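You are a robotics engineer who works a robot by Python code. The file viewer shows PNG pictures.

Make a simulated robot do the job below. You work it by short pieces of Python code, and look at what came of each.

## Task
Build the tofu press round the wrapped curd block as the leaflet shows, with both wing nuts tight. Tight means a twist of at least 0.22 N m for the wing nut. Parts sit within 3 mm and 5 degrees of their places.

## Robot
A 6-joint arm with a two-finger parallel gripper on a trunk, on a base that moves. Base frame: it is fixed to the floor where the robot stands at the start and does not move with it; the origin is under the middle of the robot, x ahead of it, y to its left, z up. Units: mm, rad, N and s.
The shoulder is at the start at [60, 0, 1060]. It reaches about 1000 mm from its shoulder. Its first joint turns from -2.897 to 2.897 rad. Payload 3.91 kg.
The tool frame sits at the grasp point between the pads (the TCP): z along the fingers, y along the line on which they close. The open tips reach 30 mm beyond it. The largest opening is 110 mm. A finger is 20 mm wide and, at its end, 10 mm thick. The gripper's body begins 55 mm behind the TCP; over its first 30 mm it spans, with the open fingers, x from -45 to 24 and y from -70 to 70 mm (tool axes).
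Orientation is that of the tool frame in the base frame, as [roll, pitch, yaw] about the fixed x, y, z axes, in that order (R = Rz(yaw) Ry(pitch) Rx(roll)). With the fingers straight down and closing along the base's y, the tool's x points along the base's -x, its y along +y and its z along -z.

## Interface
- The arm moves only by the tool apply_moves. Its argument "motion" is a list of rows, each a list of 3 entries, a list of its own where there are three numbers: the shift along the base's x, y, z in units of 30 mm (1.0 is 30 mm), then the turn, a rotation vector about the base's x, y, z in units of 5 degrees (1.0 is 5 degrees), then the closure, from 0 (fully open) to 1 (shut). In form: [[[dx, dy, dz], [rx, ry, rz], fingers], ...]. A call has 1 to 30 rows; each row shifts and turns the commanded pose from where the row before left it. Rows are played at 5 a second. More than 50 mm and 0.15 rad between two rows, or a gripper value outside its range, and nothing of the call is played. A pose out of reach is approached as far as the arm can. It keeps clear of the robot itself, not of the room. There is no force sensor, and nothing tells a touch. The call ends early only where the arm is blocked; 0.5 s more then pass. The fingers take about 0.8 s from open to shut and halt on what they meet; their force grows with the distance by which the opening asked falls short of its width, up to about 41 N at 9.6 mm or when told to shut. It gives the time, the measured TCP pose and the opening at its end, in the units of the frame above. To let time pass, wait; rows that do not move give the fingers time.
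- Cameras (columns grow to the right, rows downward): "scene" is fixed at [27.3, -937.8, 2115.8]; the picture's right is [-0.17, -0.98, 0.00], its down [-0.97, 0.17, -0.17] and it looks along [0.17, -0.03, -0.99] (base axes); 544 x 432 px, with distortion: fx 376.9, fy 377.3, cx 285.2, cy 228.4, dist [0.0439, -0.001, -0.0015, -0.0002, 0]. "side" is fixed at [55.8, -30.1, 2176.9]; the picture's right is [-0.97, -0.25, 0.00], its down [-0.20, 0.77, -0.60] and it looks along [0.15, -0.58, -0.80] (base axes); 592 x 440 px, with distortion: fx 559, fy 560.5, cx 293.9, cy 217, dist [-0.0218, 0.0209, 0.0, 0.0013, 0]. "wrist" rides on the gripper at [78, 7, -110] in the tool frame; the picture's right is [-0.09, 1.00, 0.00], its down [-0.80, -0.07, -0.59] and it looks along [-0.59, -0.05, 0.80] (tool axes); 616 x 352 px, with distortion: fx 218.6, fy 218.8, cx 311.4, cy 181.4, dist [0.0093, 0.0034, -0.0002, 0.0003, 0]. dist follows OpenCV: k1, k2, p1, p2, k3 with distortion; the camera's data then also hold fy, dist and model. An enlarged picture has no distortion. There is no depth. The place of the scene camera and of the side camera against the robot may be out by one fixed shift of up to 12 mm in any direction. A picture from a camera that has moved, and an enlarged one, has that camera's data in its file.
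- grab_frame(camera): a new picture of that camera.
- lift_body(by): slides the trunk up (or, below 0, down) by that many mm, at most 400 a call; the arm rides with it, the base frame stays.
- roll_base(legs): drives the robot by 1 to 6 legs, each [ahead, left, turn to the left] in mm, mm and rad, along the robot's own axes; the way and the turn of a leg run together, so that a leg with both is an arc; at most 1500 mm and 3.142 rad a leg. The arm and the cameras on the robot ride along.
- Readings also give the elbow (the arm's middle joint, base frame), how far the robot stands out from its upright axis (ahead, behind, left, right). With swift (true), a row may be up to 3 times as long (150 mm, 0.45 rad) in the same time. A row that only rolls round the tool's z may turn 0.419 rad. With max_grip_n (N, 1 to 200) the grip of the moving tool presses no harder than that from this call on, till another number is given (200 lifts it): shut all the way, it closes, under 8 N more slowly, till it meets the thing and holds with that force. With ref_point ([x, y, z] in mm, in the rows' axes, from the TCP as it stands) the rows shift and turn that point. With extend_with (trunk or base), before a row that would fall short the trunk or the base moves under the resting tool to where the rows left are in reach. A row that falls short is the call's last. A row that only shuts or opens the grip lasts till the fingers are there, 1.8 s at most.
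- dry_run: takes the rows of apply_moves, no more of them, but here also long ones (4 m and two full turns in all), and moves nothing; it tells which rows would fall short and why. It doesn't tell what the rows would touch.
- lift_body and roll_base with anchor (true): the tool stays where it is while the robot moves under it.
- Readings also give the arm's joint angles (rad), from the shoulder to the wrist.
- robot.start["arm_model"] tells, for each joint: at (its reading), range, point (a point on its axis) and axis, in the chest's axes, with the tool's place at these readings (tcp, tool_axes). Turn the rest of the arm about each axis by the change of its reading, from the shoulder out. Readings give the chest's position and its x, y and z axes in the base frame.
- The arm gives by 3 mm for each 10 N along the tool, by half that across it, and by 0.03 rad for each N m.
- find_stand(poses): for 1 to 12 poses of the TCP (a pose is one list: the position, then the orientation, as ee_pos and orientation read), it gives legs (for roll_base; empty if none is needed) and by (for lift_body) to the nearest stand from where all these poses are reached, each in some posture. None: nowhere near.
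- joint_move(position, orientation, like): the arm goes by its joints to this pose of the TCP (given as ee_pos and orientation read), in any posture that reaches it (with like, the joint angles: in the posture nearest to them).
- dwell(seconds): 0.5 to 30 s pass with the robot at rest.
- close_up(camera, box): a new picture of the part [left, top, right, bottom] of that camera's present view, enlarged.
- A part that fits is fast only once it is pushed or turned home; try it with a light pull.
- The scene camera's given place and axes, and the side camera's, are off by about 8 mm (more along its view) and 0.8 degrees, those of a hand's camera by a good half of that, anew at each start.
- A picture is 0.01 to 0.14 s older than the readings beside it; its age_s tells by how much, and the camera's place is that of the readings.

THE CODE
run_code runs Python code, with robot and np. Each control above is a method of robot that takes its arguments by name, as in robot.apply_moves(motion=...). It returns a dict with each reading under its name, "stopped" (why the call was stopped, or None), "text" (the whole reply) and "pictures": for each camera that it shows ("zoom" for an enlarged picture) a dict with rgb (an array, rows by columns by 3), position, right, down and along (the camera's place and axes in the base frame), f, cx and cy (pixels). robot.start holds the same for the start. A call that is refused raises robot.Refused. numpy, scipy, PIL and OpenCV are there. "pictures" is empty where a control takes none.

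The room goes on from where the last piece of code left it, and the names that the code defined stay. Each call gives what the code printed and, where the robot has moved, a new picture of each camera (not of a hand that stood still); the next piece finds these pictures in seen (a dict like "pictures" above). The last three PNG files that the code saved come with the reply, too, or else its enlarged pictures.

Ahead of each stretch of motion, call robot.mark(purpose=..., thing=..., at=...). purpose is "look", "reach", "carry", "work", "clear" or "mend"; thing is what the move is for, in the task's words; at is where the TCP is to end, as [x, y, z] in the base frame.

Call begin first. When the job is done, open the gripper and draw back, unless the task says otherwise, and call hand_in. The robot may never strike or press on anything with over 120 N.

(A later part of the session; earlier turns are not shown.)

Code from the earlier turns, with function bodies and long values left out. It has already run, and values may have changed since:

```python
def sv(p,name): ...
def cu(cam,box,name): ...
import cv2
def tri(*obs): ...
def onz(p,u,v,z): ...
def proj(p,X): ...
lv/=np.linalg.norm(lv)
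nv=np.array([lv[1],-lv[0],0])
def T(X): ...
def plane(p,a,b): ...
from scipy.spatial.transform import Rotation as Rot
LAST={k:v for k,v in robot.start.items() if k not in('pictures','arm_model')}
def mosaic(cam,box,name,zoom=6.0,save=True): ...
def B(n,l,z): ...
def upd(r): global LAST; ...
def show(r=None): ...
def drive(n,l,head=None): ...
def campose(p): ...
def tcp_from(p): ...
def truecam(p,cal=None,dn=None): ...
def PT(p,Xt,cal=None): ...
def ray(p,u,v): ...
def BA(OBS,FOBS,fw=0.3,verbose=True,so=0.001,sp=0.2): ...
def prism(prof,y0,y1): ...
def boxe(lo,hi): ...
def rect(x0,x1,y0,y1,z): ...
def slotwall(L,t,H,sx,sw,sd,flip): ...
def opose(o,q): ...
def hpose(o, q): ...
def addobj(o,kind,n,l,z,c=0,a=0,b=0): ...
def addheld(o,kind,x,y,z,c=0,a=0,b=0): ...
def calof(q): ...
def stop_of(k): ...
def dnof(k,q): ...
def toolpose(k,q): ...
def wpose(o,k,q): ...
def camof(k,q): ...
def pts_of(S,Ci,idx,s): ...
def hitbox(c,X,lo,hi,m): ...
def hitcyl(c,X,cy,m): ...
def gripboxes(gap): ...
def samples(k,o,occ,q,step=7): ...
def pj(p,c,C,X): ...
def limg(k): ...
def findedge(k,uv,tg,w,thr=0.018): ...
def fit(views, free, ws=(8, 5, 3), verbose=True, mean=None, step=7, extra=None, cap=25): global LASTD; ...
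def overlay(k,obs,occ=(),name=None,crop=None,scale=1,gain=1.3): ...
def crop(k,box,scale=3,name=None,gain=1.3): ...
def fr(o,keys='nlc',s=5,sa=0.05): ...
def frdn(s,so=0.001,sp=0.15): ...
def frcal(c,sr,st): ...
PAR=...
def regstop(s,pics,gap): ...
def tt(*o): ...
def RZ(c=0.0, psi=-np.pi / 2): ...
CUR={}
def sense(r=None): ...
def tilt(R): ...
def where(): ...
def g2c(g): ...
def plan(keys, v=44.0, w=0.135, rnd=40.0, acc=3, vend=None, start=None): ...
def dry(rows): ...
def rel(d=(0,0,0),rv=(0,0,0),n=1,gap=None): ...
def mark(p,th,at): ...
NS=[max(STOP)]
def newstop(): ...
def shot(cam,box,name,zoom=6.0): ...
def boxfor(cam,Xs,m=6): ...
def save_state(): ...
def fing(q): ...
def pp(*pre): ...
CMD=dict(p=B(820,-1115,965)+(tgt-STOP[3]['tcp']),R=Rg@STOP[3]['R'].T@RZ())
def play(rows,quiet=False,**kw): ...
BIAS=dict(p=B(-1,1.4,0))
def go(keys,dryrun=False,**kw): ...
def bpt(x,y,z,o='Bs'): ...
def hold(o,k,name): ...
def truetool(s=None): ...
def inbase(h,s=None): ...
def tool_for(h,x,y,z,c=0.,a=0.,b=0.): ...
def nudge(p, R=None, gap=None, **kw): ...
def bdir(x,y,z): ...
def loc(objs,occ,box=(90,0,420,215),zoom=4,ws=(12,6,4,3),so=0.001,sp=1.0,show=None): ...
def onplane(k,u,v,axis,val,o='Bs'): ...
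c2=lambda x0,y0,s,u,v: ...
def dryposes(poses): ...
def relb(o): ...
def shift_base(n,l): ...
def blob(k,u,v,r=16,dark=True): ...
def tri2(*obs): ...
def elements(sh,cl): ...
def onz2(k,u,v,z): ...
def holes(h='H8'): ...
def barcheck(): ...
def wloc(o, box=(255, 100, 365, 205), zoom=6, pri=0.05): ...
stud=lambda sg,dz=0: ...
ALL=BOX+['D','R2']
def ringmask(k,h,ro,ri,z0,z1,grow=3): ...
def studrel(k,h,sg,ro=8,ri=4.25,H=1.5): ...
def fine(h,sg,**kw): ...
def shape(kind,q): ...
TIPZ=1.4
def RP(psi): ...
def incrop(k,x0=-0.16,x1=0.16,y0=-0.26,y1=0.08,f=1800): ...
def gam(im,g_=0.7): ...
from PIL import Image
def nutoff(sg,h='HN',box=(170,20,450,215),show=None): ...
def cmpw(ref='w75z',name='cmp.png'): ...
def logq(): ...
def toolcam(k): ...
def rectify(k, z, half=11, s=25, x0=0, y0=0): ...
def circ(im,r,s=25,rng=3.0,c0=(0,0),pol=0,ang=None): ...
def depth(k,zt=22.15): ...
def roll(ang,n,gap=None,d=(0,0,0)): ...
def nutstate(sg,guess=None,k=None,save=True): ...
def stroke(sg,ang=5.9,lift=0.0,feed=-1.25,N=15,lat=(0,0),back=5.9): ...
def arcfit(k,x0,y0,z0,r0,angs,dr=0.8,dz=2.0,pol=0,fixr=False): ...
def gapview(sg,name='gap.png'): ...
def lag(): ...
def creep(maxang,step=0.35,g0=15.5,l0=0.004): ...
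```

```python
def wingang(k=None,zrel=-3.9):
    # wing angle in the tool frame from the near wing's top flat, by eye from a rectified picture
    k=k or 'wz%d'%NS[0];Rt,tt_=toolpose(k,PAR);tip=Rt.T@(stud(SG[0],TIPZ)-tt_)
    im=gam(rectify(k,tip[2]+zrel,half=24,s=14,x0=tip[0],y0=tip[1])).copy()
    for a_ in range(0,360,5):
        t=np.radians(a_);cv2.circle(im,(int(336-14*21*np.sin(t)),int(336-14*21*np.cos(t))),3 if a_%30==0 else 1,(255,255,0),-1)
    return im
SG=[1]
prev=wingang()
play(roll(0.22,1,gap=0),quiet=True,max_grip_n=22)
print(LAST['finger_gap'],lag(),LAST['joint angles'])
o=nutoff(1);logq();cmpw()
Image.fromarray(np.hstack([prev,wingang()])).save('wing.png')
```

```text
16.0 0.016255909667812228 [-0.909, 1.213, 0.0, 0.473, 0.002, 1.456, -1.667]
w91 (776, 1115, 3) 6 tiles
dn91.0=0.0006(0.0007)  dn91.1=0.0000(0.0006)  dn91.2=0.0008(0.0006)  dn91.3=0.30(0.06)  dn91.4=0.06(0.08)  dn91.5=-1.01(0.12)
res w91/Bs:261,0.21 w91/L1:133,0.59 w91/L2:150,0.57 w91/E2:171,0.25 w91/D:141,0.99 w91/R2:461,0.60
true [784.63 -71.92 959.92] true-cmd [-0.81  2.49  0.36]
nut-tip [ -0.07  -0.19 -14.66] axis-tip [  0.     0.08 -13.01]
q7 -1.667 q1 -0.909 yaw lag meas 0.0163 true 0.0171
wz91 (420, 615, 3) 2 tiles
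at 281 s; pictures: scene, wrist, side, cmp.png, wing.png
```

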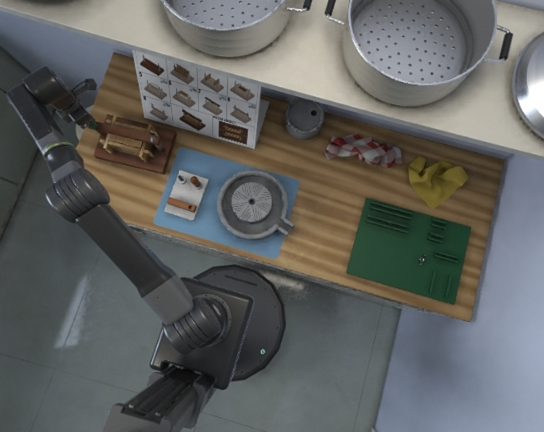

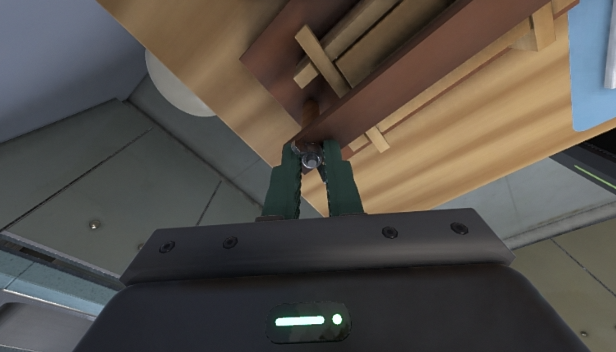

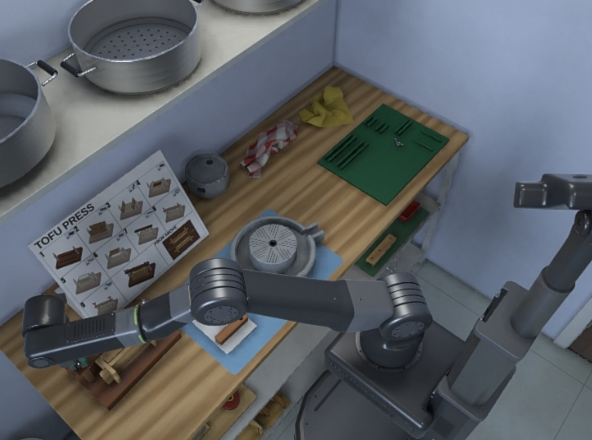

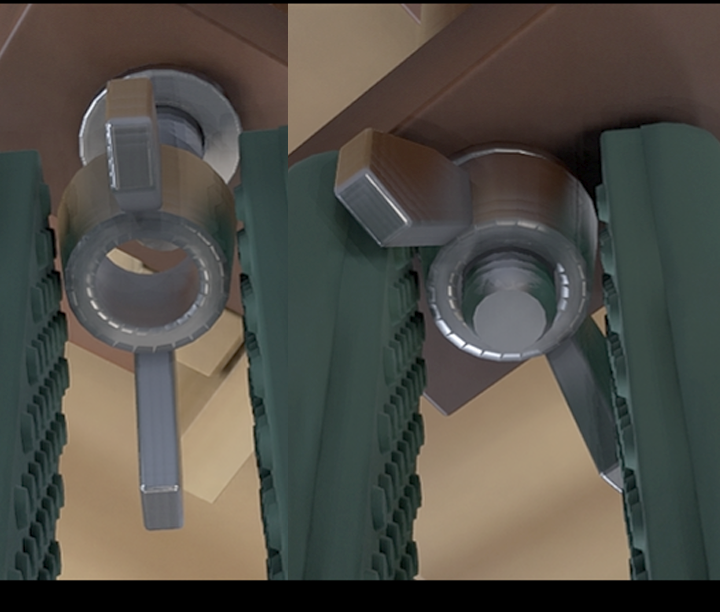

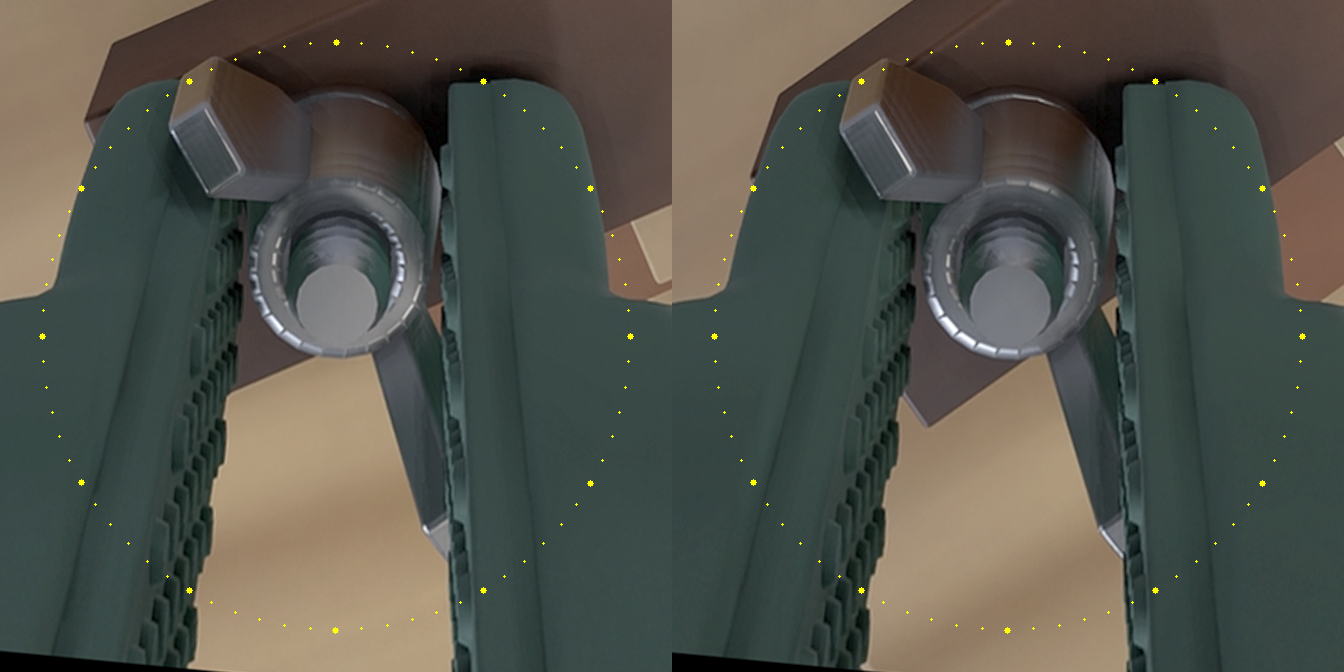

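```python
mark('clear','wing nut',stud(1,TIPZ)+np.array([0,0,70]))
play(rel((0,0,0),n=1,gap=28),quiet=True)
print('lag after release',lag(),LAST['joint angles'],LAST['finger_gap'])
o=nutoff(1);logq();cmpw()
Image.fromarray(np.hstack([prev,wingang()])).save('wing.png')
BIAS['p']=B(-0.3,2.5,1.2)
cur=CMD['p']+BIAS['p']
psi2=np.radians(-10.2)
Rcur=CMD['R'];psic=2.576
h2=B(678.8,-1255.4,866)
keys=[(cur+np.array([0,0,58.]),Rcur,28),(B(730,-640,1000),RP((psic+psi2)/2),28),(B(684,-1200,965),RP(psi2+0.1),28),(h2+np.array([0,0,45.]),RP(psi2),28),(h2,RP(psi2),28)]
rows=plan([(np.array(k_[0])-BIAS['p'],)+tuple(k_[1:]) for k_ in keys],start=(CMD['p'],CMD['R']),rnd=25)
print(len(rows));dry(rows[:30])
pos=CMD['p'].copy()
for r_ in rows:
    pos=pos+np.array(r_[0])*30;print(T(pos),np.round(r_[1][2]*5,1),end='; ')
```

```text
lag after release -0.0020790395882076306 [-0.909, 1.211, 0.0, 0.478, 0.003, 1.456, -1.649] 28.0
w92 (776, 1115, 3) 6 tiles
dn92.0=0.0009(0.0007)  dn92.1=0.0007(0.0006)  dn92.2=0.0012(0.0006)  dn92.3=-1.40(0.06)  dn92.4=-0.55(0.08)  dn92.5=0.45(0.12)
res w92/Bs:261,0.19 w92/L1:131,0.68 w92/L2:150,0.63 w92/E2:164,0.45 w92/D:195,1.15 w92/R2:459,0.50
true [784.3  -72.63 959.7 ] true-cmd [-1.15  1.78  0.13]
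nut-tip [ -0.79   0.23 -14.88] axis-tip [ -0.71   0.49 -13.23]
q7 -1.649 q1 -0.909 yaw lag meas -0.0021 true -0.0009
wz92 (420, 615, 3) 2 tiles
32
30 rows: every row is in reach
[785.4 -74.4 974. ] 0.0; [ 785.3  -75.8 1002.8] 0.0; [ 781.8 -112.1 1016.3] -5.2; [ 777.6 -155.2 1014.9] -5.9; [ 773.4 -198.4 1013.5] -5.9; [ 769.2 -241.5 1012. ] -5.9; [ 765.  -284.6 1010.6] -5.9; [ 760.9 -327.8 1009.2] -5.9; [ 756.7 -370.9 1007.8] -5.9; [ 752.5 -414.1 1006.3] -5.9; [ 748.3 -457.2 1004.9] -5.9; [ 744.1 -500.3 1003.5] -5.9; [ 739.9 -543.5 1002.1] -5.9; [ 735.7 -586.6 1000.6] -5.9; [ 731.6 -629.8  999.2] -5.9; [ 727.8 -672.9  996.9] -5.7; [ 724.3 -716.1  994.2] -5.6; [ 720.7 -759.2  991.5] -5.6; [ 717.2 -802.3  988.8] -5.6; [ 713.6 -845.5  986.1] -5.6; [ 710.1 -888.6  983.4] -5.6; [ 706.5 -931.8  980.7] -5.6; [ 703.  -974.9  978. ] -5.6; [  699.5 -1018.    975.3] -5.6; [  695.9 -1061.2   972.6] -5.6; [  692.4 -1104.3   969.9] -5.6; [  688.8 -1147.4   967.2] -5.6; [  685.3 -1190.4   963.4] -5.7; [  682.1 -1226.4   940.5] -4.0; [  679.5 -1254.1   907.7] -3.3; [  679.1 -1257.9   879.3] 0.0; [  679.1 -1257.9   864.8] 0.0;
at 282 s; pictures: scene, wrist, side, cmp.png, wing.png
```

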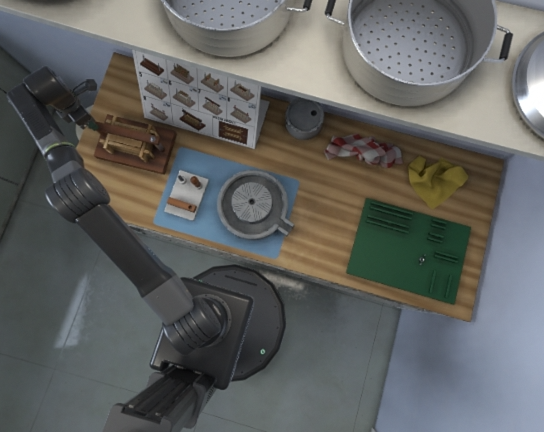

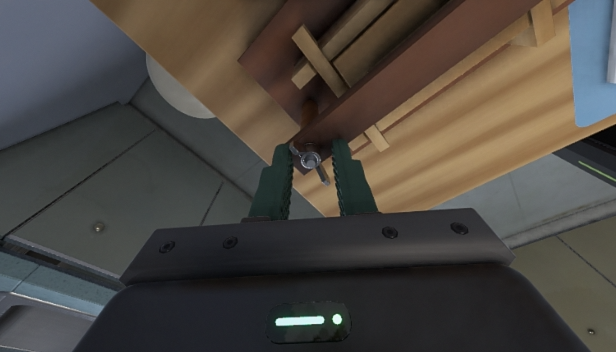

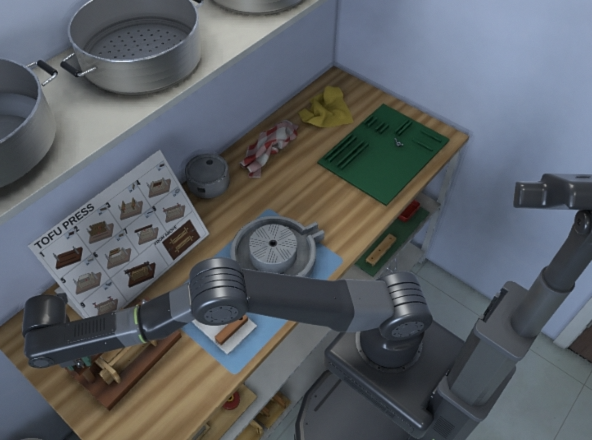

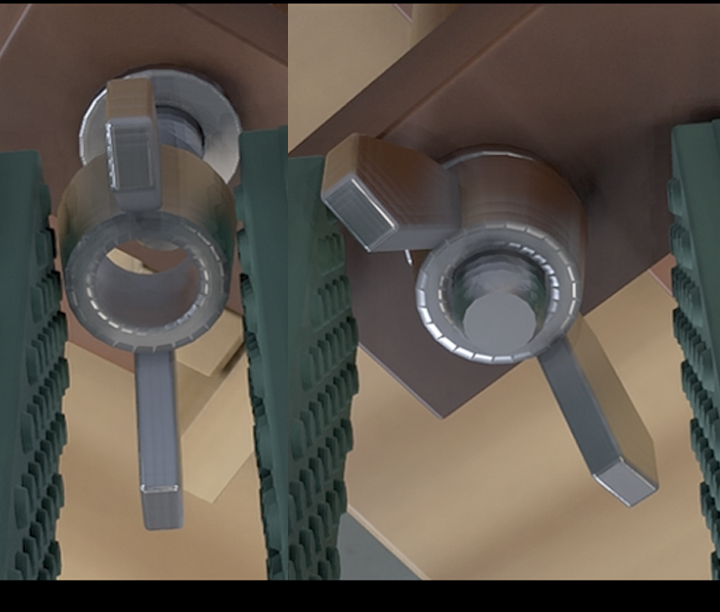

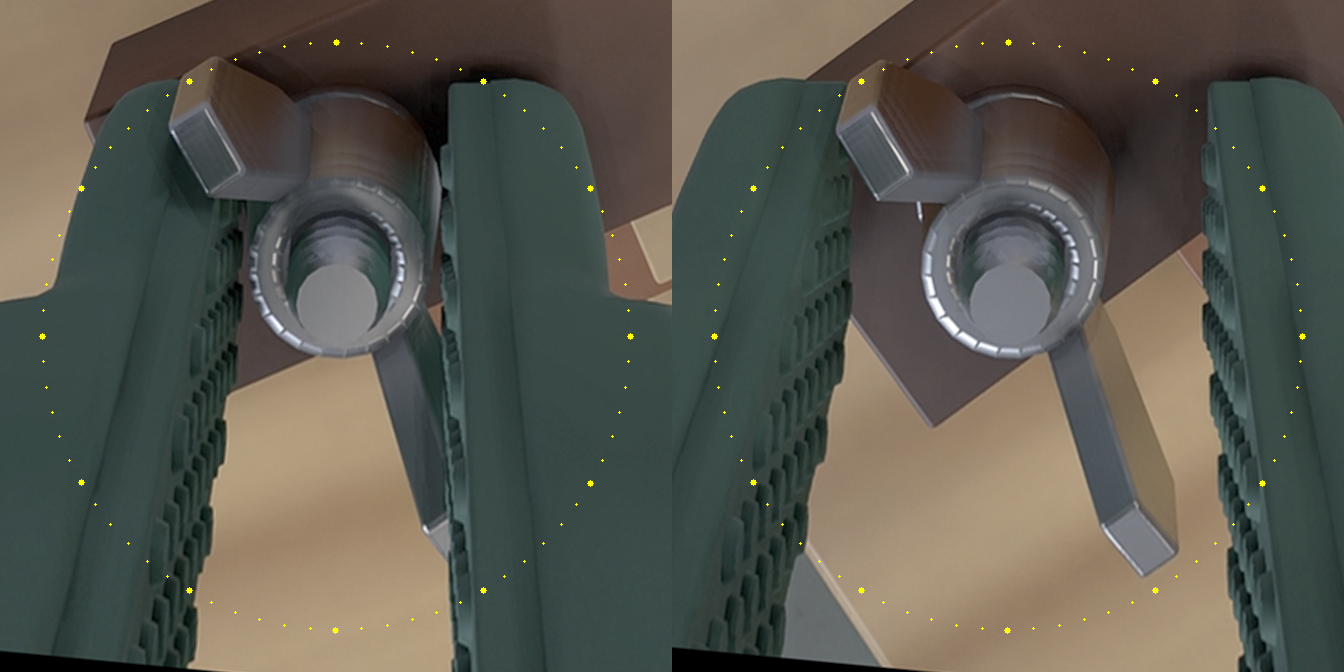

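```python
rows=plan([(np.array(k_[0])-BIAS['p'],)+tuple(k_[1:]) for k_ in keys],start=(CMD['p'],CMD['R']),rnd=25,v=47.5)
print(len(rows),max(np.linalg.norm(r_[0])*30 for r_ in rows),[T(CMD['p']+30*np.sum([r_[0] for r_ in rows[:i]],0)) for i in (1,2,3,len(rows)-3,len(rows)-2,len(rows)-1)])
mark('reach','wing nut',B(678.8,-1255.4,841.5))
play(rows)
kk=wloc('N2',box=(260,105,360,180))
overlay(kk,['N2'],scale=1)
p=shot('side',[60,290,190,415],'sP',4)
```

```text
30 46.49794492991567 [array([785.4, -74.4, 975.1]), array([ 785.2,  -76.9, 1005.7]), array([ 781.3, -117.4, 1016.1]), array([  682.5, -1221.9,   944.9]), array([  679.6, -1252.8,   910.5]), array([  679.1, -1257.9,   880.3])]
t 289.3 TCP [  677.14 -1253.22   863.61] read [  678.3 -1255.2   862.9] yaw,lean n,l [ 1.3853  0.0047 -0.0025] gap 28.0 q [0.93, 1.34, 0.0, 0.475, 0.002, 1.319, -0.742] chest 1059.5 stop None
   meas-cmd [-1.96  4.68 -1.19] rot about n,l,z [-0.0025 -0.0047 -0.0075]
w93 (450, 615, 3) 2 tiles
dn93.3=1.94(0.25)  dn93.4=-1.17(0.23)  dn93.5=0.19(0.64)
res w93/N2:217,0.29
true [  679.4 -1253.4   863.8] true-cmd [ 0.3  4.5 -1. ] N2 in tool frame [ 0.5  -1.97 53.65]
sP (508, 597, 3) 2 tiles
at 289 s; pictures: scene, wrist, side, ov_w93.png, sP.png
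```

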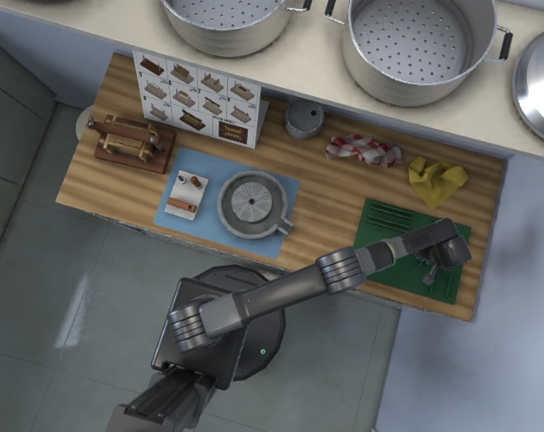

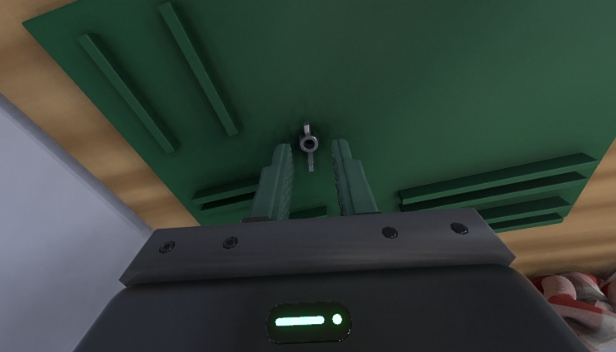

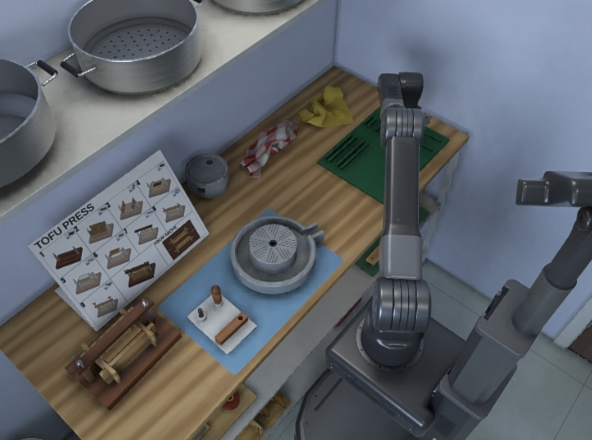

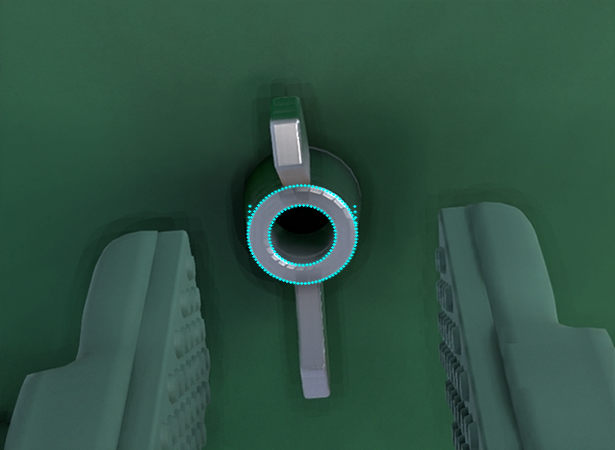

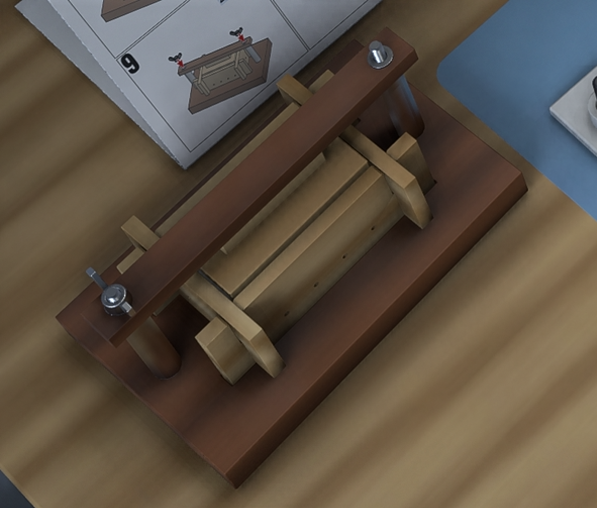

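```python
Rt,t_=truetool()
dv=Rt@np.array([0.5,-1.97,0])
play(rel((dv@nv,dv@lv,-22.2),n=3))
kk=wloc('N2',box=(262,122,362,180))
overlay(kk,['N2'],scale=1)
```

```text
t 290.4 TCP [  677.92 -1257.35   843.33] read [  676.3 -1256.5   843. ] yaw,lean n,l [ 1.3852  0.0037 -0.0024] gap 28.0 q [0.934, 1.377, 0.0, 0.457, 0.002, 1.302, -0.745] chest 1059.5 stop None
   meas-cmd [-0.33  2.4   0.73] rot about n,l,z [-0.0024 -0.0037 -0.0076]
w94 (352, 615, 3) 1 tiles
dn94.3=0.61(0.27)  dn94.4=0.66(0.23)  dn94.5=-0.39(0.58)
res w94/N2:244,0.32
true [  678.2 -1256.5   842.9] true-cmd [-0.1  3.3  0.3] N2 in tool frame [-0.27  1.24 32.79]
at 290 s; pictures: scene, wrist, side, ov_w94.png
```

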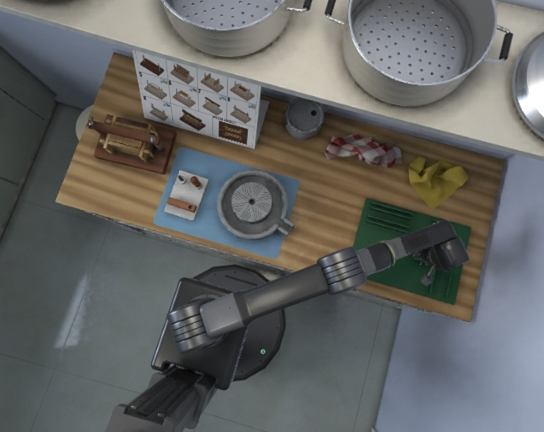

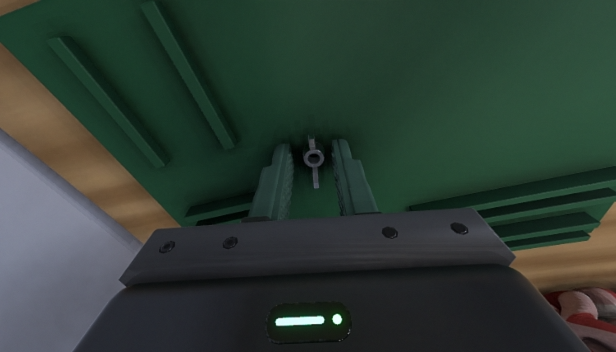

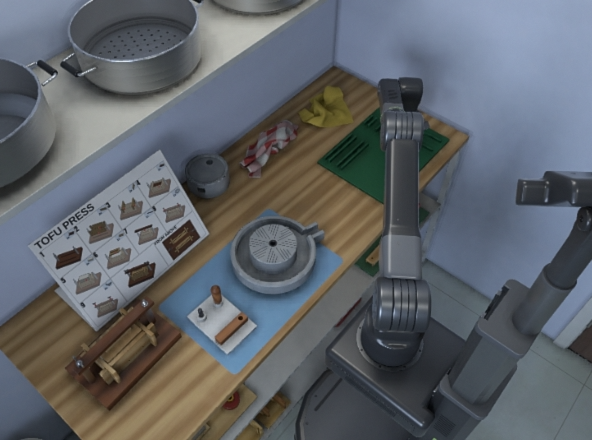

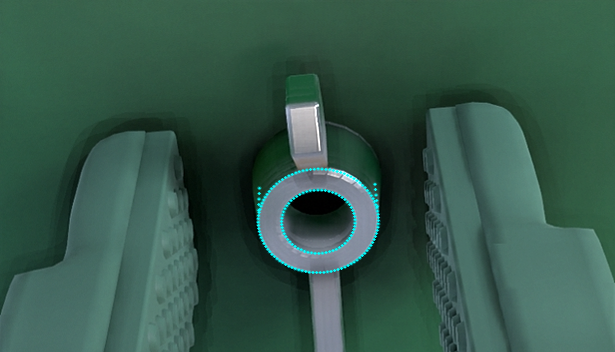

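```python
Rt,t_=truetool()
dv=Rt@np.array([-0.1,0.7,0])
rows=rel((dv@nv,dv@lv,-0.9),n=1,gap=28)+rel((0,0,0),n=1,gap=0)
play(rows,max_grip_n=15)
kk=wloc('N2',box=(262,122,362,195))
overlay(kk,['N2'],scale=1)
hold('N2',kk,'HN');PAR['HN.c']=0.0
BIAS['p']=B(-0.8,2.2,1.0)
cur=CMD['p']+BIAS['p']
import math
# q1 at the right stud from the arm's side offset
def q1of(n,l):
    dn_,dl_=n-280,l+618;r_=np.hypot(dn_,dl_);return -math.atan2(dl_,dn_)-math.asin(62/r_)
print(q1of(784.6,-72),q1of(678.5,-1255.6),q1of(794.8,-275.3))
psiS=2.95-q1of(794.8,-275.3)
hv=stud(-1,TIPZ)+np.array([0,0,5+PAR['HN.z']])
keys=[(cur+np.array([0,0,45.]),CMD['R'],0),(B(690,-1170,975),RP(psi2+0.5),0),(B(740,-720,1000),RP((psi2+0.5+psiS)/2),0),(hv+np.array([0,0,30.]),RP(psiS-0.05),0),(hv,RP(psiS),0)]
rows=plan([(np.array(k_[0])-BIAS['p'],)+tuple(k_[1:]) for k_ in keys],start=(CMD['p'],CMD['R']),rnd=25,w=0.145)
print(len(rows));dry(rows[:30])
pos=CMD['p'].copy()
for r_ in rows:
    pos=pos+np.array(r_[0])*30;print(T(pos),np.round(r_[1][2]*5,1),end='; ')
```

```text
t 292.1 TCP [  677.29 -1256.71   842.83] read [  676.9 -1256.5   842.5] yaw,lean n,l [ 1.3861 -0.0014  0.0032] gap 15.0 q [0.932, 1.382, 0.0, 0.447, 0.002, 1.314, -0.745] chest 1059.5 stop None
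   meas-cmd [-1.18  2.37  1.13] rot about n,l,z [ 0.0032  0.0014 -0.0067]
w95 (438, 615, 3) 2 tiles
dn95.3=1.25(0.29)  dn95.4=0.95(0.24)  dn95.5=-0.46(0.61)
res w95/N2:205,0.38
true [  678.  -1255.3   842.4] true-cmd [-0.5  3.8  0.7] N2 in tool frame [-0.87 -0.04 32.22]
HN.x=-0.87  HN.y=-0.04  HN.z=32.22  HN.a=-0.0014  HN.b=0.0032  HN.c=-1.3861
-0.9082743326316883 0.9296442205251776 -0.6877515916435496
30
30 rows: every row is in reach
[  678.5 -1259.1   856.1] 0.0; [  679.  -1255.3   884.6] 0.0; [  682.  -1234.6   911.3] 8.1; [  685.5 -1209.7   936.3] 8.2; [  689.  -1184.8   960.9] 8.2; [  692.9 -1153.2   974.8] 8.2; [  697.2 -1114.5   977.2] 8.2; [  701.5 -1075.7   979.4] 8.2; [  705.8 -1037.    981.5] 8.2; [ 710.1 -998.2  983.7] 8.2; [ 714.4 -959.4  985.8] 8.2; [ 718.7 -920.7  988. ] 8.2; [ 723.1 -881.9  990.1] 8.2; [ 727.4 -843.1  992.3] 8.2; [ 731.7 -804.3  994.4] 8.2; [ 736.  -765.6  996.6] 8.2; [ 740.3 -726.8  998.6] 8.2; [ 745.1 -687.4  999.8] 8.2; [ 750.  -647.9 1000.7] 8.2; [ 754.8 -608.4 1001.6] 8.2; [ 759.7 -568.9 1002.5] 8.2; [ 764.6 -529.4 1003.4] 8.2; [ 769.4 -489.9 1004.3] 8.2; [ 774.3 -450.4 1005.2] 8.2; [ 779.2 -410.9 1006.1] 8.2; [ 784.  -371.4 1007. ] 8.2; [ 788.9 -331.9 1007.9] 8.2; [ 793.8 -292.4 1008.8] 8.2; [ 795.6 -277.6  993.6] 4.6; [ 795.6 -277.6  979.2] 1.4;
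at 292 s; pictures: scene, wrist, side, ov_w95.png
```

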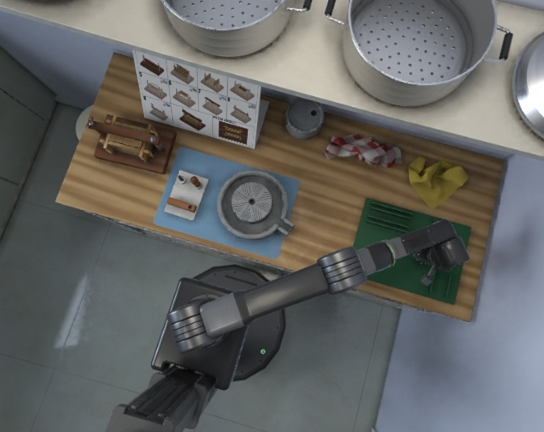

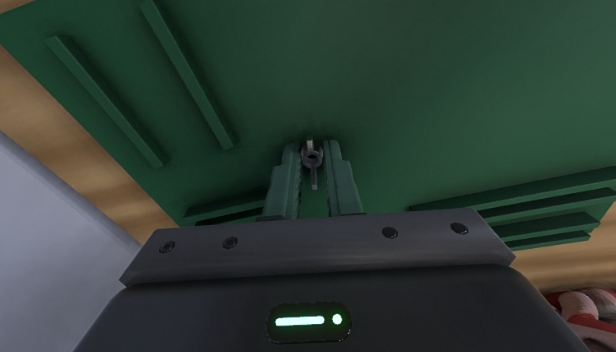

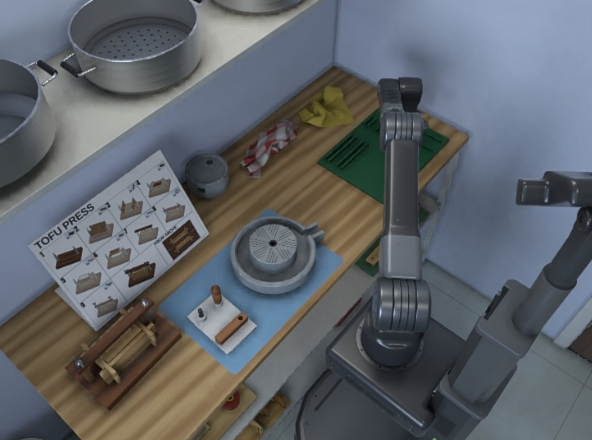

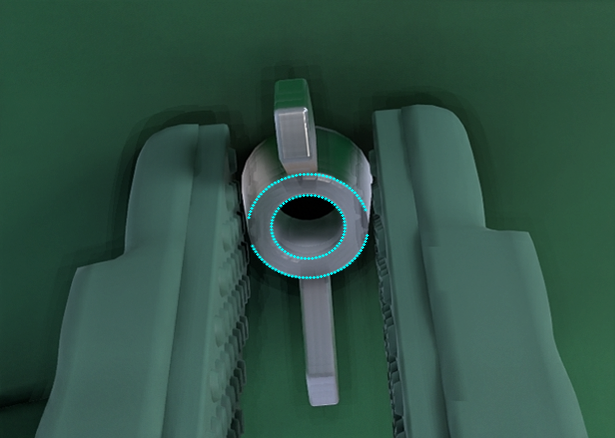

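```python
mark('carry','wing nut',stud(-1,TIPZ)+np.array([0,0,32.2]))
play(rows)
SG[0]=-1
o=nutoff(-1,show=ALL)
mosaic('wrist',[262,125,362,195],'wN2',6,save=False)['stop']=NS[0]
a=incrop('w95',-0.08,0.08);b=incrop('wN2',-0.08,0.08)
Image.fromarray(gam(np.hstack([a,b,(a//2+b//2)]))).save('cmp.png')
```

```text
t 299.2 TCP [ 795.79 -273.69  979.24] read [ 795.1 -274.2  979.1] yaw,lean n,l [-1.0821  0.0008 -0.0032] gap 15.0 q [-0.693, 0.883, 0.0, 1.089, -0.003, 1.171, -2.934] chest 1059.7 stop None
   meas-cmd [0.2  3.86 0.09] rot about n,l,z [-0.0032 -0.0008 -0.0074]
w96 (776, 1115, 3) 6 tiles
dn96.0=0.0004(0.0007)  dn96.1=0.0002(0.0007)  dn96.2=0.0006(0.0006)  dn96.3=-0.62(0.09)  dn96.4=0.11(0.08)  dn96.5=0.21(0.16)
res w96/Bs:232,0.24 w96/L1:168,0.25 w96/L2:75,0.44 w96/E1:159,0.59 w96/D:204,1.69 w96/R2:336,0.64
true [ 795.19 -273.86  979.45] true-cmd [-0.4   3.69  0.3 ]
nut-tip [1.04 0.33 4.3 ] axis-tip [ 1.38 -0.48  6.52]
wN2 (420, 615, 3) 2 tiles
at 299 s; pictures: scene, wrist, side, ov_w96.png, cmp.png
```

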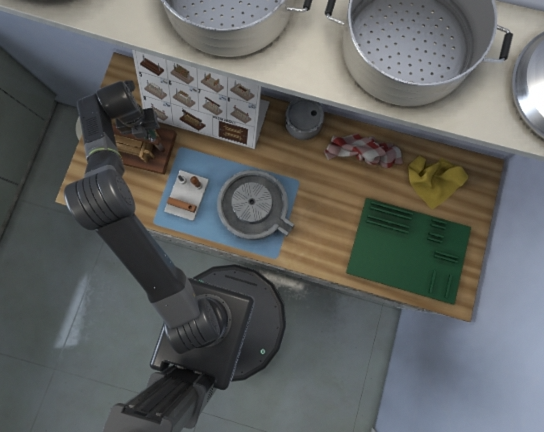

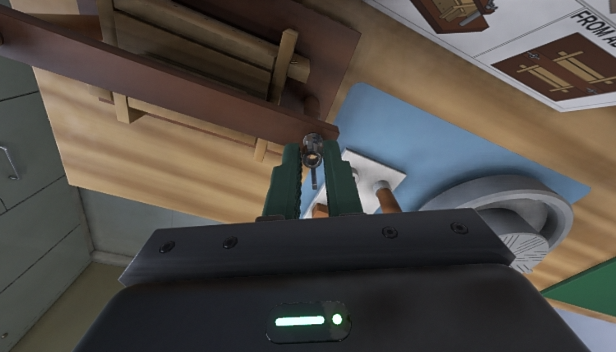

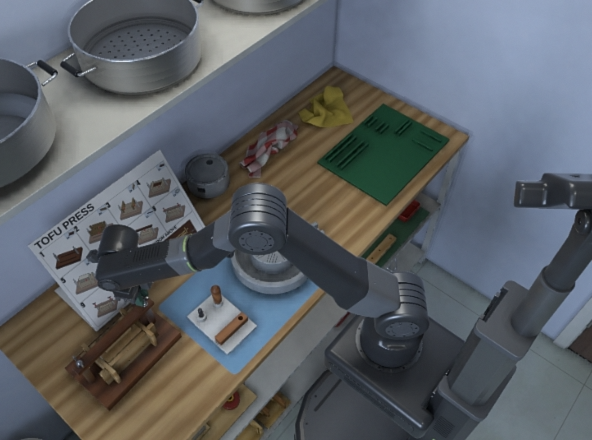

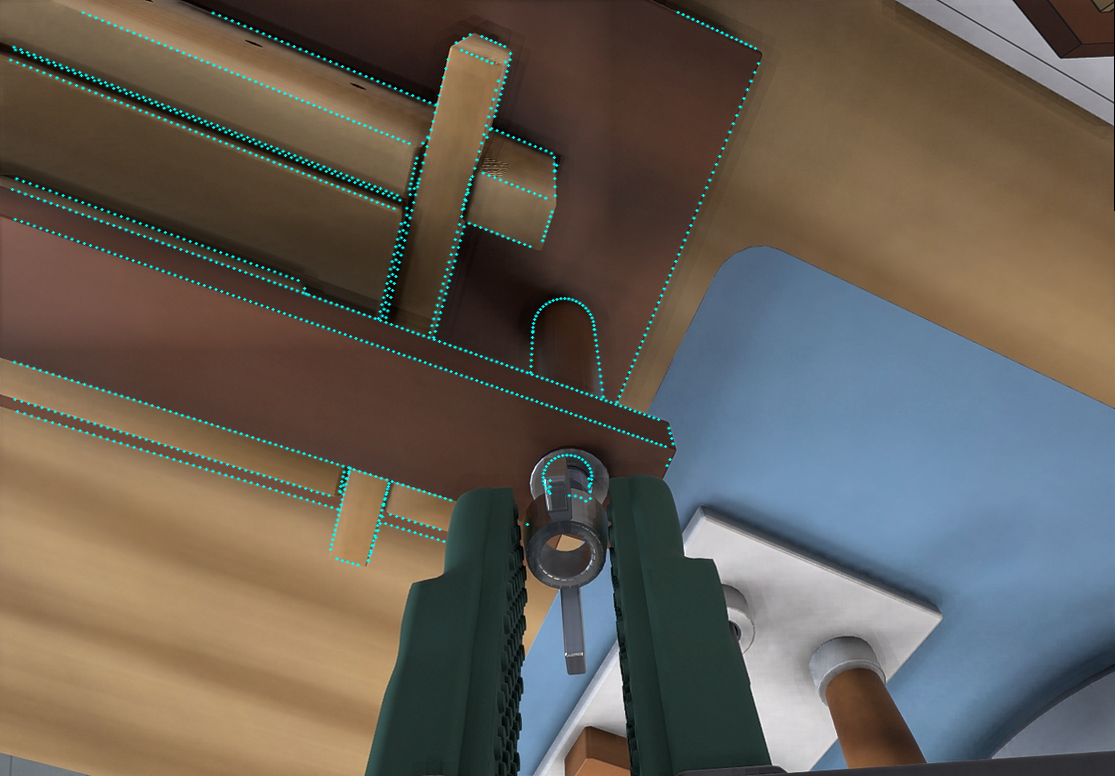

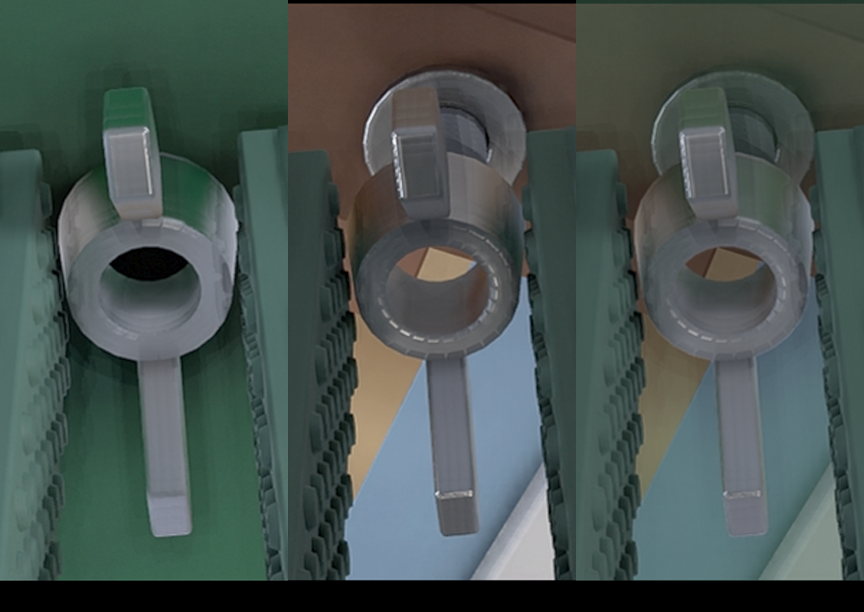

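```python
mark('work','wing nut',stud(-1,TIPZ)+np.array([0,0,24.]))
play(rel(bdir(-0.55,-0.1,-3.8),n=2))
o=nutoff(-1);cmpw('wN2')
```

```text
t 299.9 TCP [ 794.65 -273.72  977.11] read [ 794.1 -275.   975.6] yaw,lean n,l [-1.0833  0.0009 -0.0023] gap 15.0 q [-0.691, 0.885, 0.0, 1.094, -0.003, 1.162, -2.936] chest 1059.7 stop None
   meas-cmd [-1.07  4.38  1.76] rot about n,l,z [-0.0023 -0.0009 -0.0087]
w97 (776, 1115, 3) 6 tiles
dn97.0=0.0001(0.0007)  dn97.1=-0.0001(0.0007)  dn97.2=0.0011(0.0006)  dn97.3=-0.09(0.09)  dn97.4=-0.91(0.09)  dn97.5=-1.25(0.15)
res w97/Bs:231,0.24 w97/L1:166,0.20 w97/L2:75,0.38 w97/E1:163,0.60 w97/D:202,1.82 w97/R2:333,0.57
true [ 794.97 -274.57  975.85] true-cmd [-0.75  3.52  0.5 ]
nut-tip [0.36 0.57 0.7 ] axis-tip [ 0.7  -0.24  2.92]
wz97 (420, 615, 3) 2 tiles
at 300 s; pictures: scene, wrist, side, cmp.png
```

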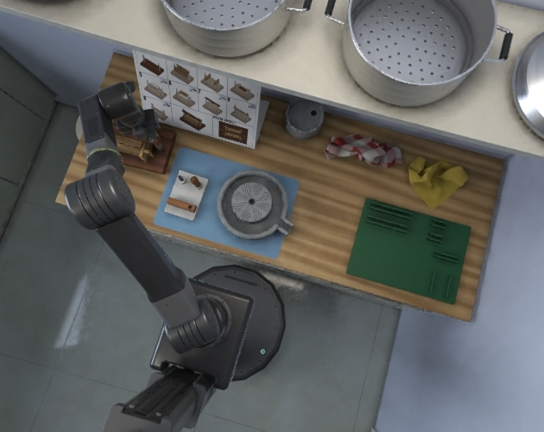

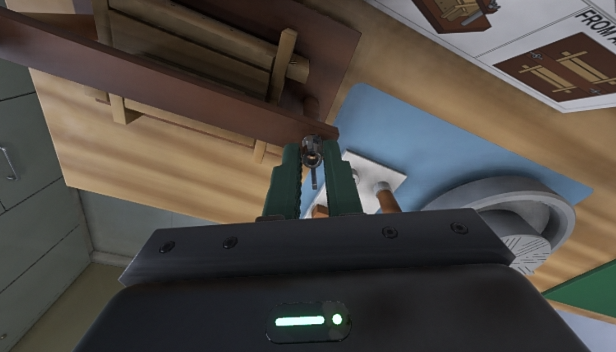

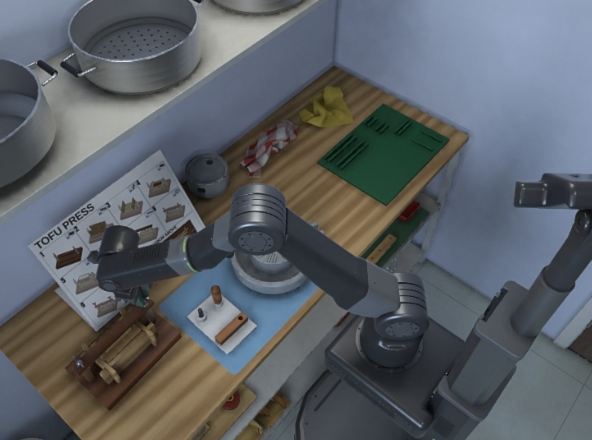

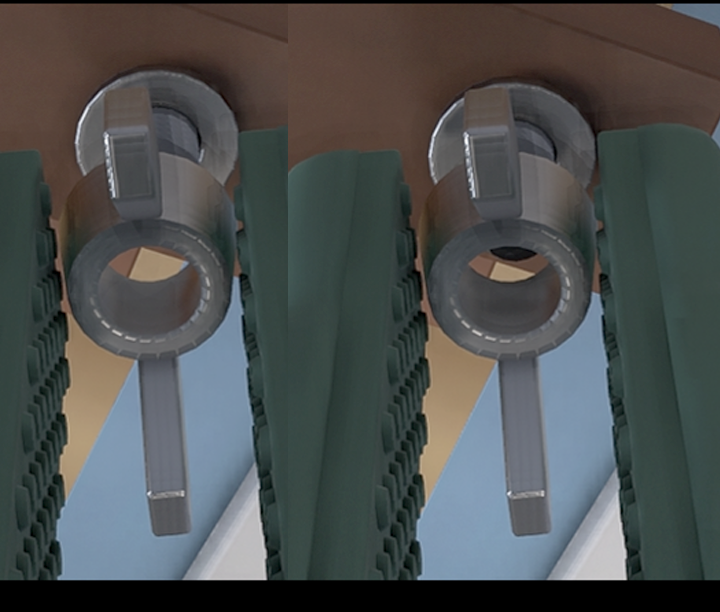

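```python
play(rel(bdir(-0.3,-0.35,-1.2),n=1)+rel(bdir(0,0,-3.8),n=2))
o=nutoff(-1)
if o[2]<-2.5:
    dz=-8.25-o[2]-2.6
    play(rel(bdir(-0.5*o[0],-0.5*(o[1]-0.2),dz),n=3))
    o=nutoff(-1)
logq();cmpw('wN2');nutstate(-1)
```

```text
t 300.8 TCP [ 795.58 -274.09  972.89] read [ 795.6 -275.7  971.9] yaw,lean n,l [-1.0826  0.0003 -0.0035] gap 15.0 q [-0.689, 0.892, 0.0, 1.096, -0.003, 1.154, -2.937] chest 1059.7 stop None
   meas-cmd [-0.5   4.29  2.54] rot about n,l,z [-0.0035 -0.0003 -0.008 ]
w98 (776, 1115, 3) 6 tiles
dn98.0=0.0001(0.0008)  dn98.1=0.0002(0.0007)  dn98.2=0.0009(0.0006)  dn98.3=-0.51(0.09)  dn98.4=-0.80(0.09)  dn98.5=-1.24(0.15)
res w98/Bs:233,0.25 w98/L1:168,0.28 w98/L2:77,0.38 w98/E1:166,0.75 w98/D:203,1.90 w98/R2:333,0.57
true [ 795.48 -275.03  971.65] true-cmd [-0.61  3.35  1.29]
nut-tip [-0.16  0.11 -3.51] axis-tip [ 0.18 -0.7  -1.29]
t 302.4 TCP [ 795.58 -275.46  967.29] read [ 794.1 -276.2  967.6] yaw,lean n,l [-1.0817  0.0005 -0.0041] gap 15.0 q [-0.689, 0.897, 0.0, 1.101, -0.003, 1.143, -2.937] chest 1059.8 stop None
   meas-cmd [-0.46  2.84  4.28] rot about n,l,z [-0.0041 -0.0005 -0.0071]
w99 (776, 1115, 3) 6 tiles
dn99.0=0.0001(0.0007)  dn99.1=-0.0007(0.0007)  dn99.2=0.0006(0.0006)  dn99.3=-0.31(0.08)  dn99.4=0.67(0.08)  dn99.5=-0.21(0.14)
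res w99/Bs:230,0.38 w99/L1:171,0.25 w99/L2:76,0.39 w99/E1:166,0.64 w99/D:202,2.00 w99/R2:342,0.75
true [ 795.   -275.    967.09] true-cmd [-1.04  3.3   4.08]
nut-tip [-0.11  0.56 -8.07] axis-tip [ 0.23 -0.25 -5.85]
q7 -2.937 q1 -0.689 yaw lag meas -0.0071 true -0.0065
wz99 (420, 615, 3) 2 tiles
wz99 stud in tool: model [-0.33  0.13 24.15] seen [-0.71  0.01] nut on stud 7.81 (seat at 14.8) nut bottom at tool z 31.96
at 302 s; pictures: scene, wrist, side, cmp.png, nut.png
```

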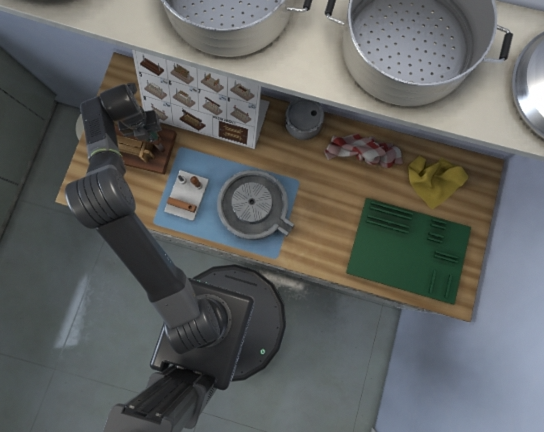

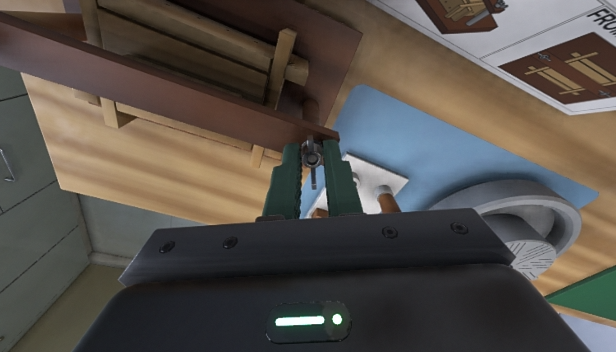

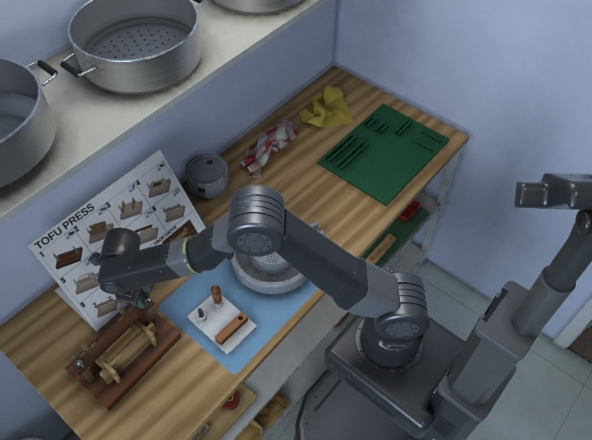

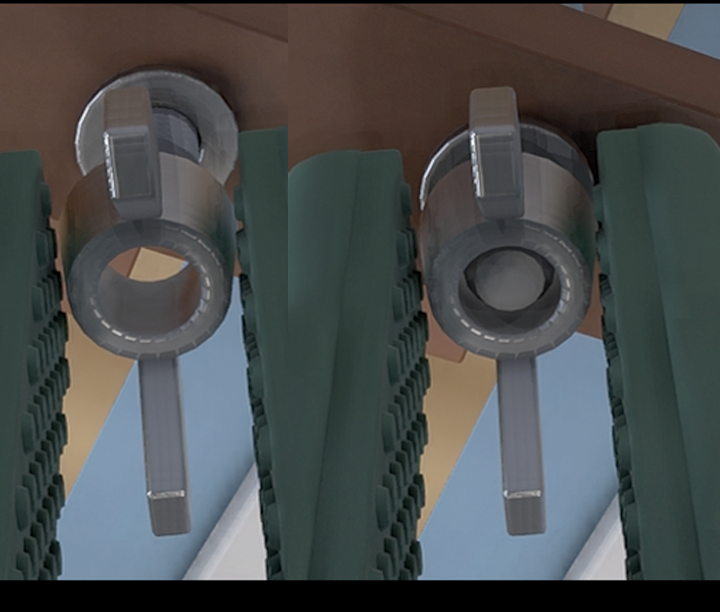

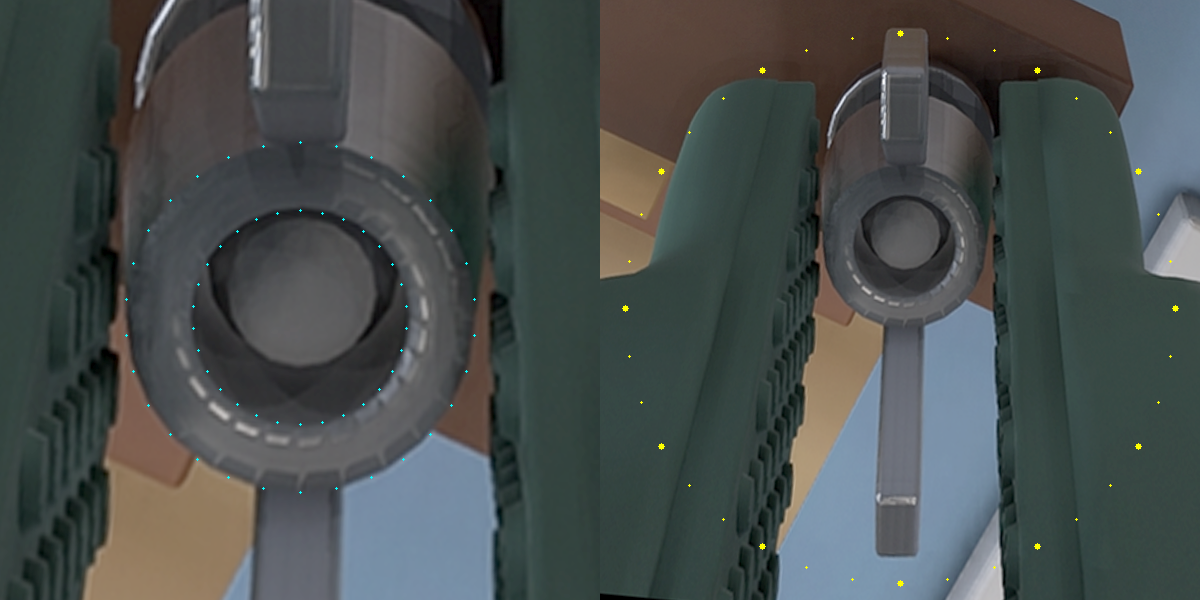

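```python
rows=roll(5.88,15,gap=0)
R_=CMD['R'].copy();off=np.array([-0.6,0,0]);ax=CMD['R'][:,2]
for r_ in rows:
    Rn=Rot.from_rotvec(ax*5.88/15).as_matrix()@R_;r_[0]=[float(v) for v in (R_@off-Rn@off)/30];R_=Rn
dry(rows)
play(rows,max_grip_n=15)
o=nutoff(-1);logq();cmpw('wN2');nutstate(-1)
```

```text
15 rows: every row is in reach
t 305.8 TCP [ 794.43 -273.75  965.9 ] read [ 794.6 -277.   963.8] yaw,lean n,l [-0.6802 -0.0016  0.0034] gap 14.7 q [-0.689, 0.899, 0.0, 1.103, 0.003, 1.136, 2.941] chest 1058.3 stop None
   meas-cmd [-1.45  4.37  2.89] rot about n,l,z [ 0.0034  0.0017 -0.0087]
w100 (776, 1115, 3) 6 tiles
dn100.0=-0.0001(0.0007)  dn100.1=-0.0016(0.0006)  dn100.2=0.0011(0.0006)  dn100.3=-0.00(0.07)  dn100.4=-1.29(0.07)  dn100.5=-1.13(0.13)
res w100/Bs:248,0.36 w100/L1:107,1.19 w100/L2:158,0.29 w100/E1:159,0.20 w100/D:198,1.14 w100/R2:460,0.47
true [ 795.   -274.91  964.77] true-cmd [-0.89  3.2   1.76]
nut-tip [ -0.07   0.39 -10.39] axis-tip [ 0.55 -0.22 -8.16]
q7 2.941 q1 -0.689 yaw lag meas -0.0087 true -0.0077
wz100 (420, 615, 3) 2 tiles
wz100 stud in tool: model [-0.53  0.18 21.83] seen [-1.23 -0.02] nut on stud 9.01 (seat at 14.8) nut bottom at tool z 30.84
at 306 s; pictures: scene, wrist, side, cmp.png, nut.png
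```

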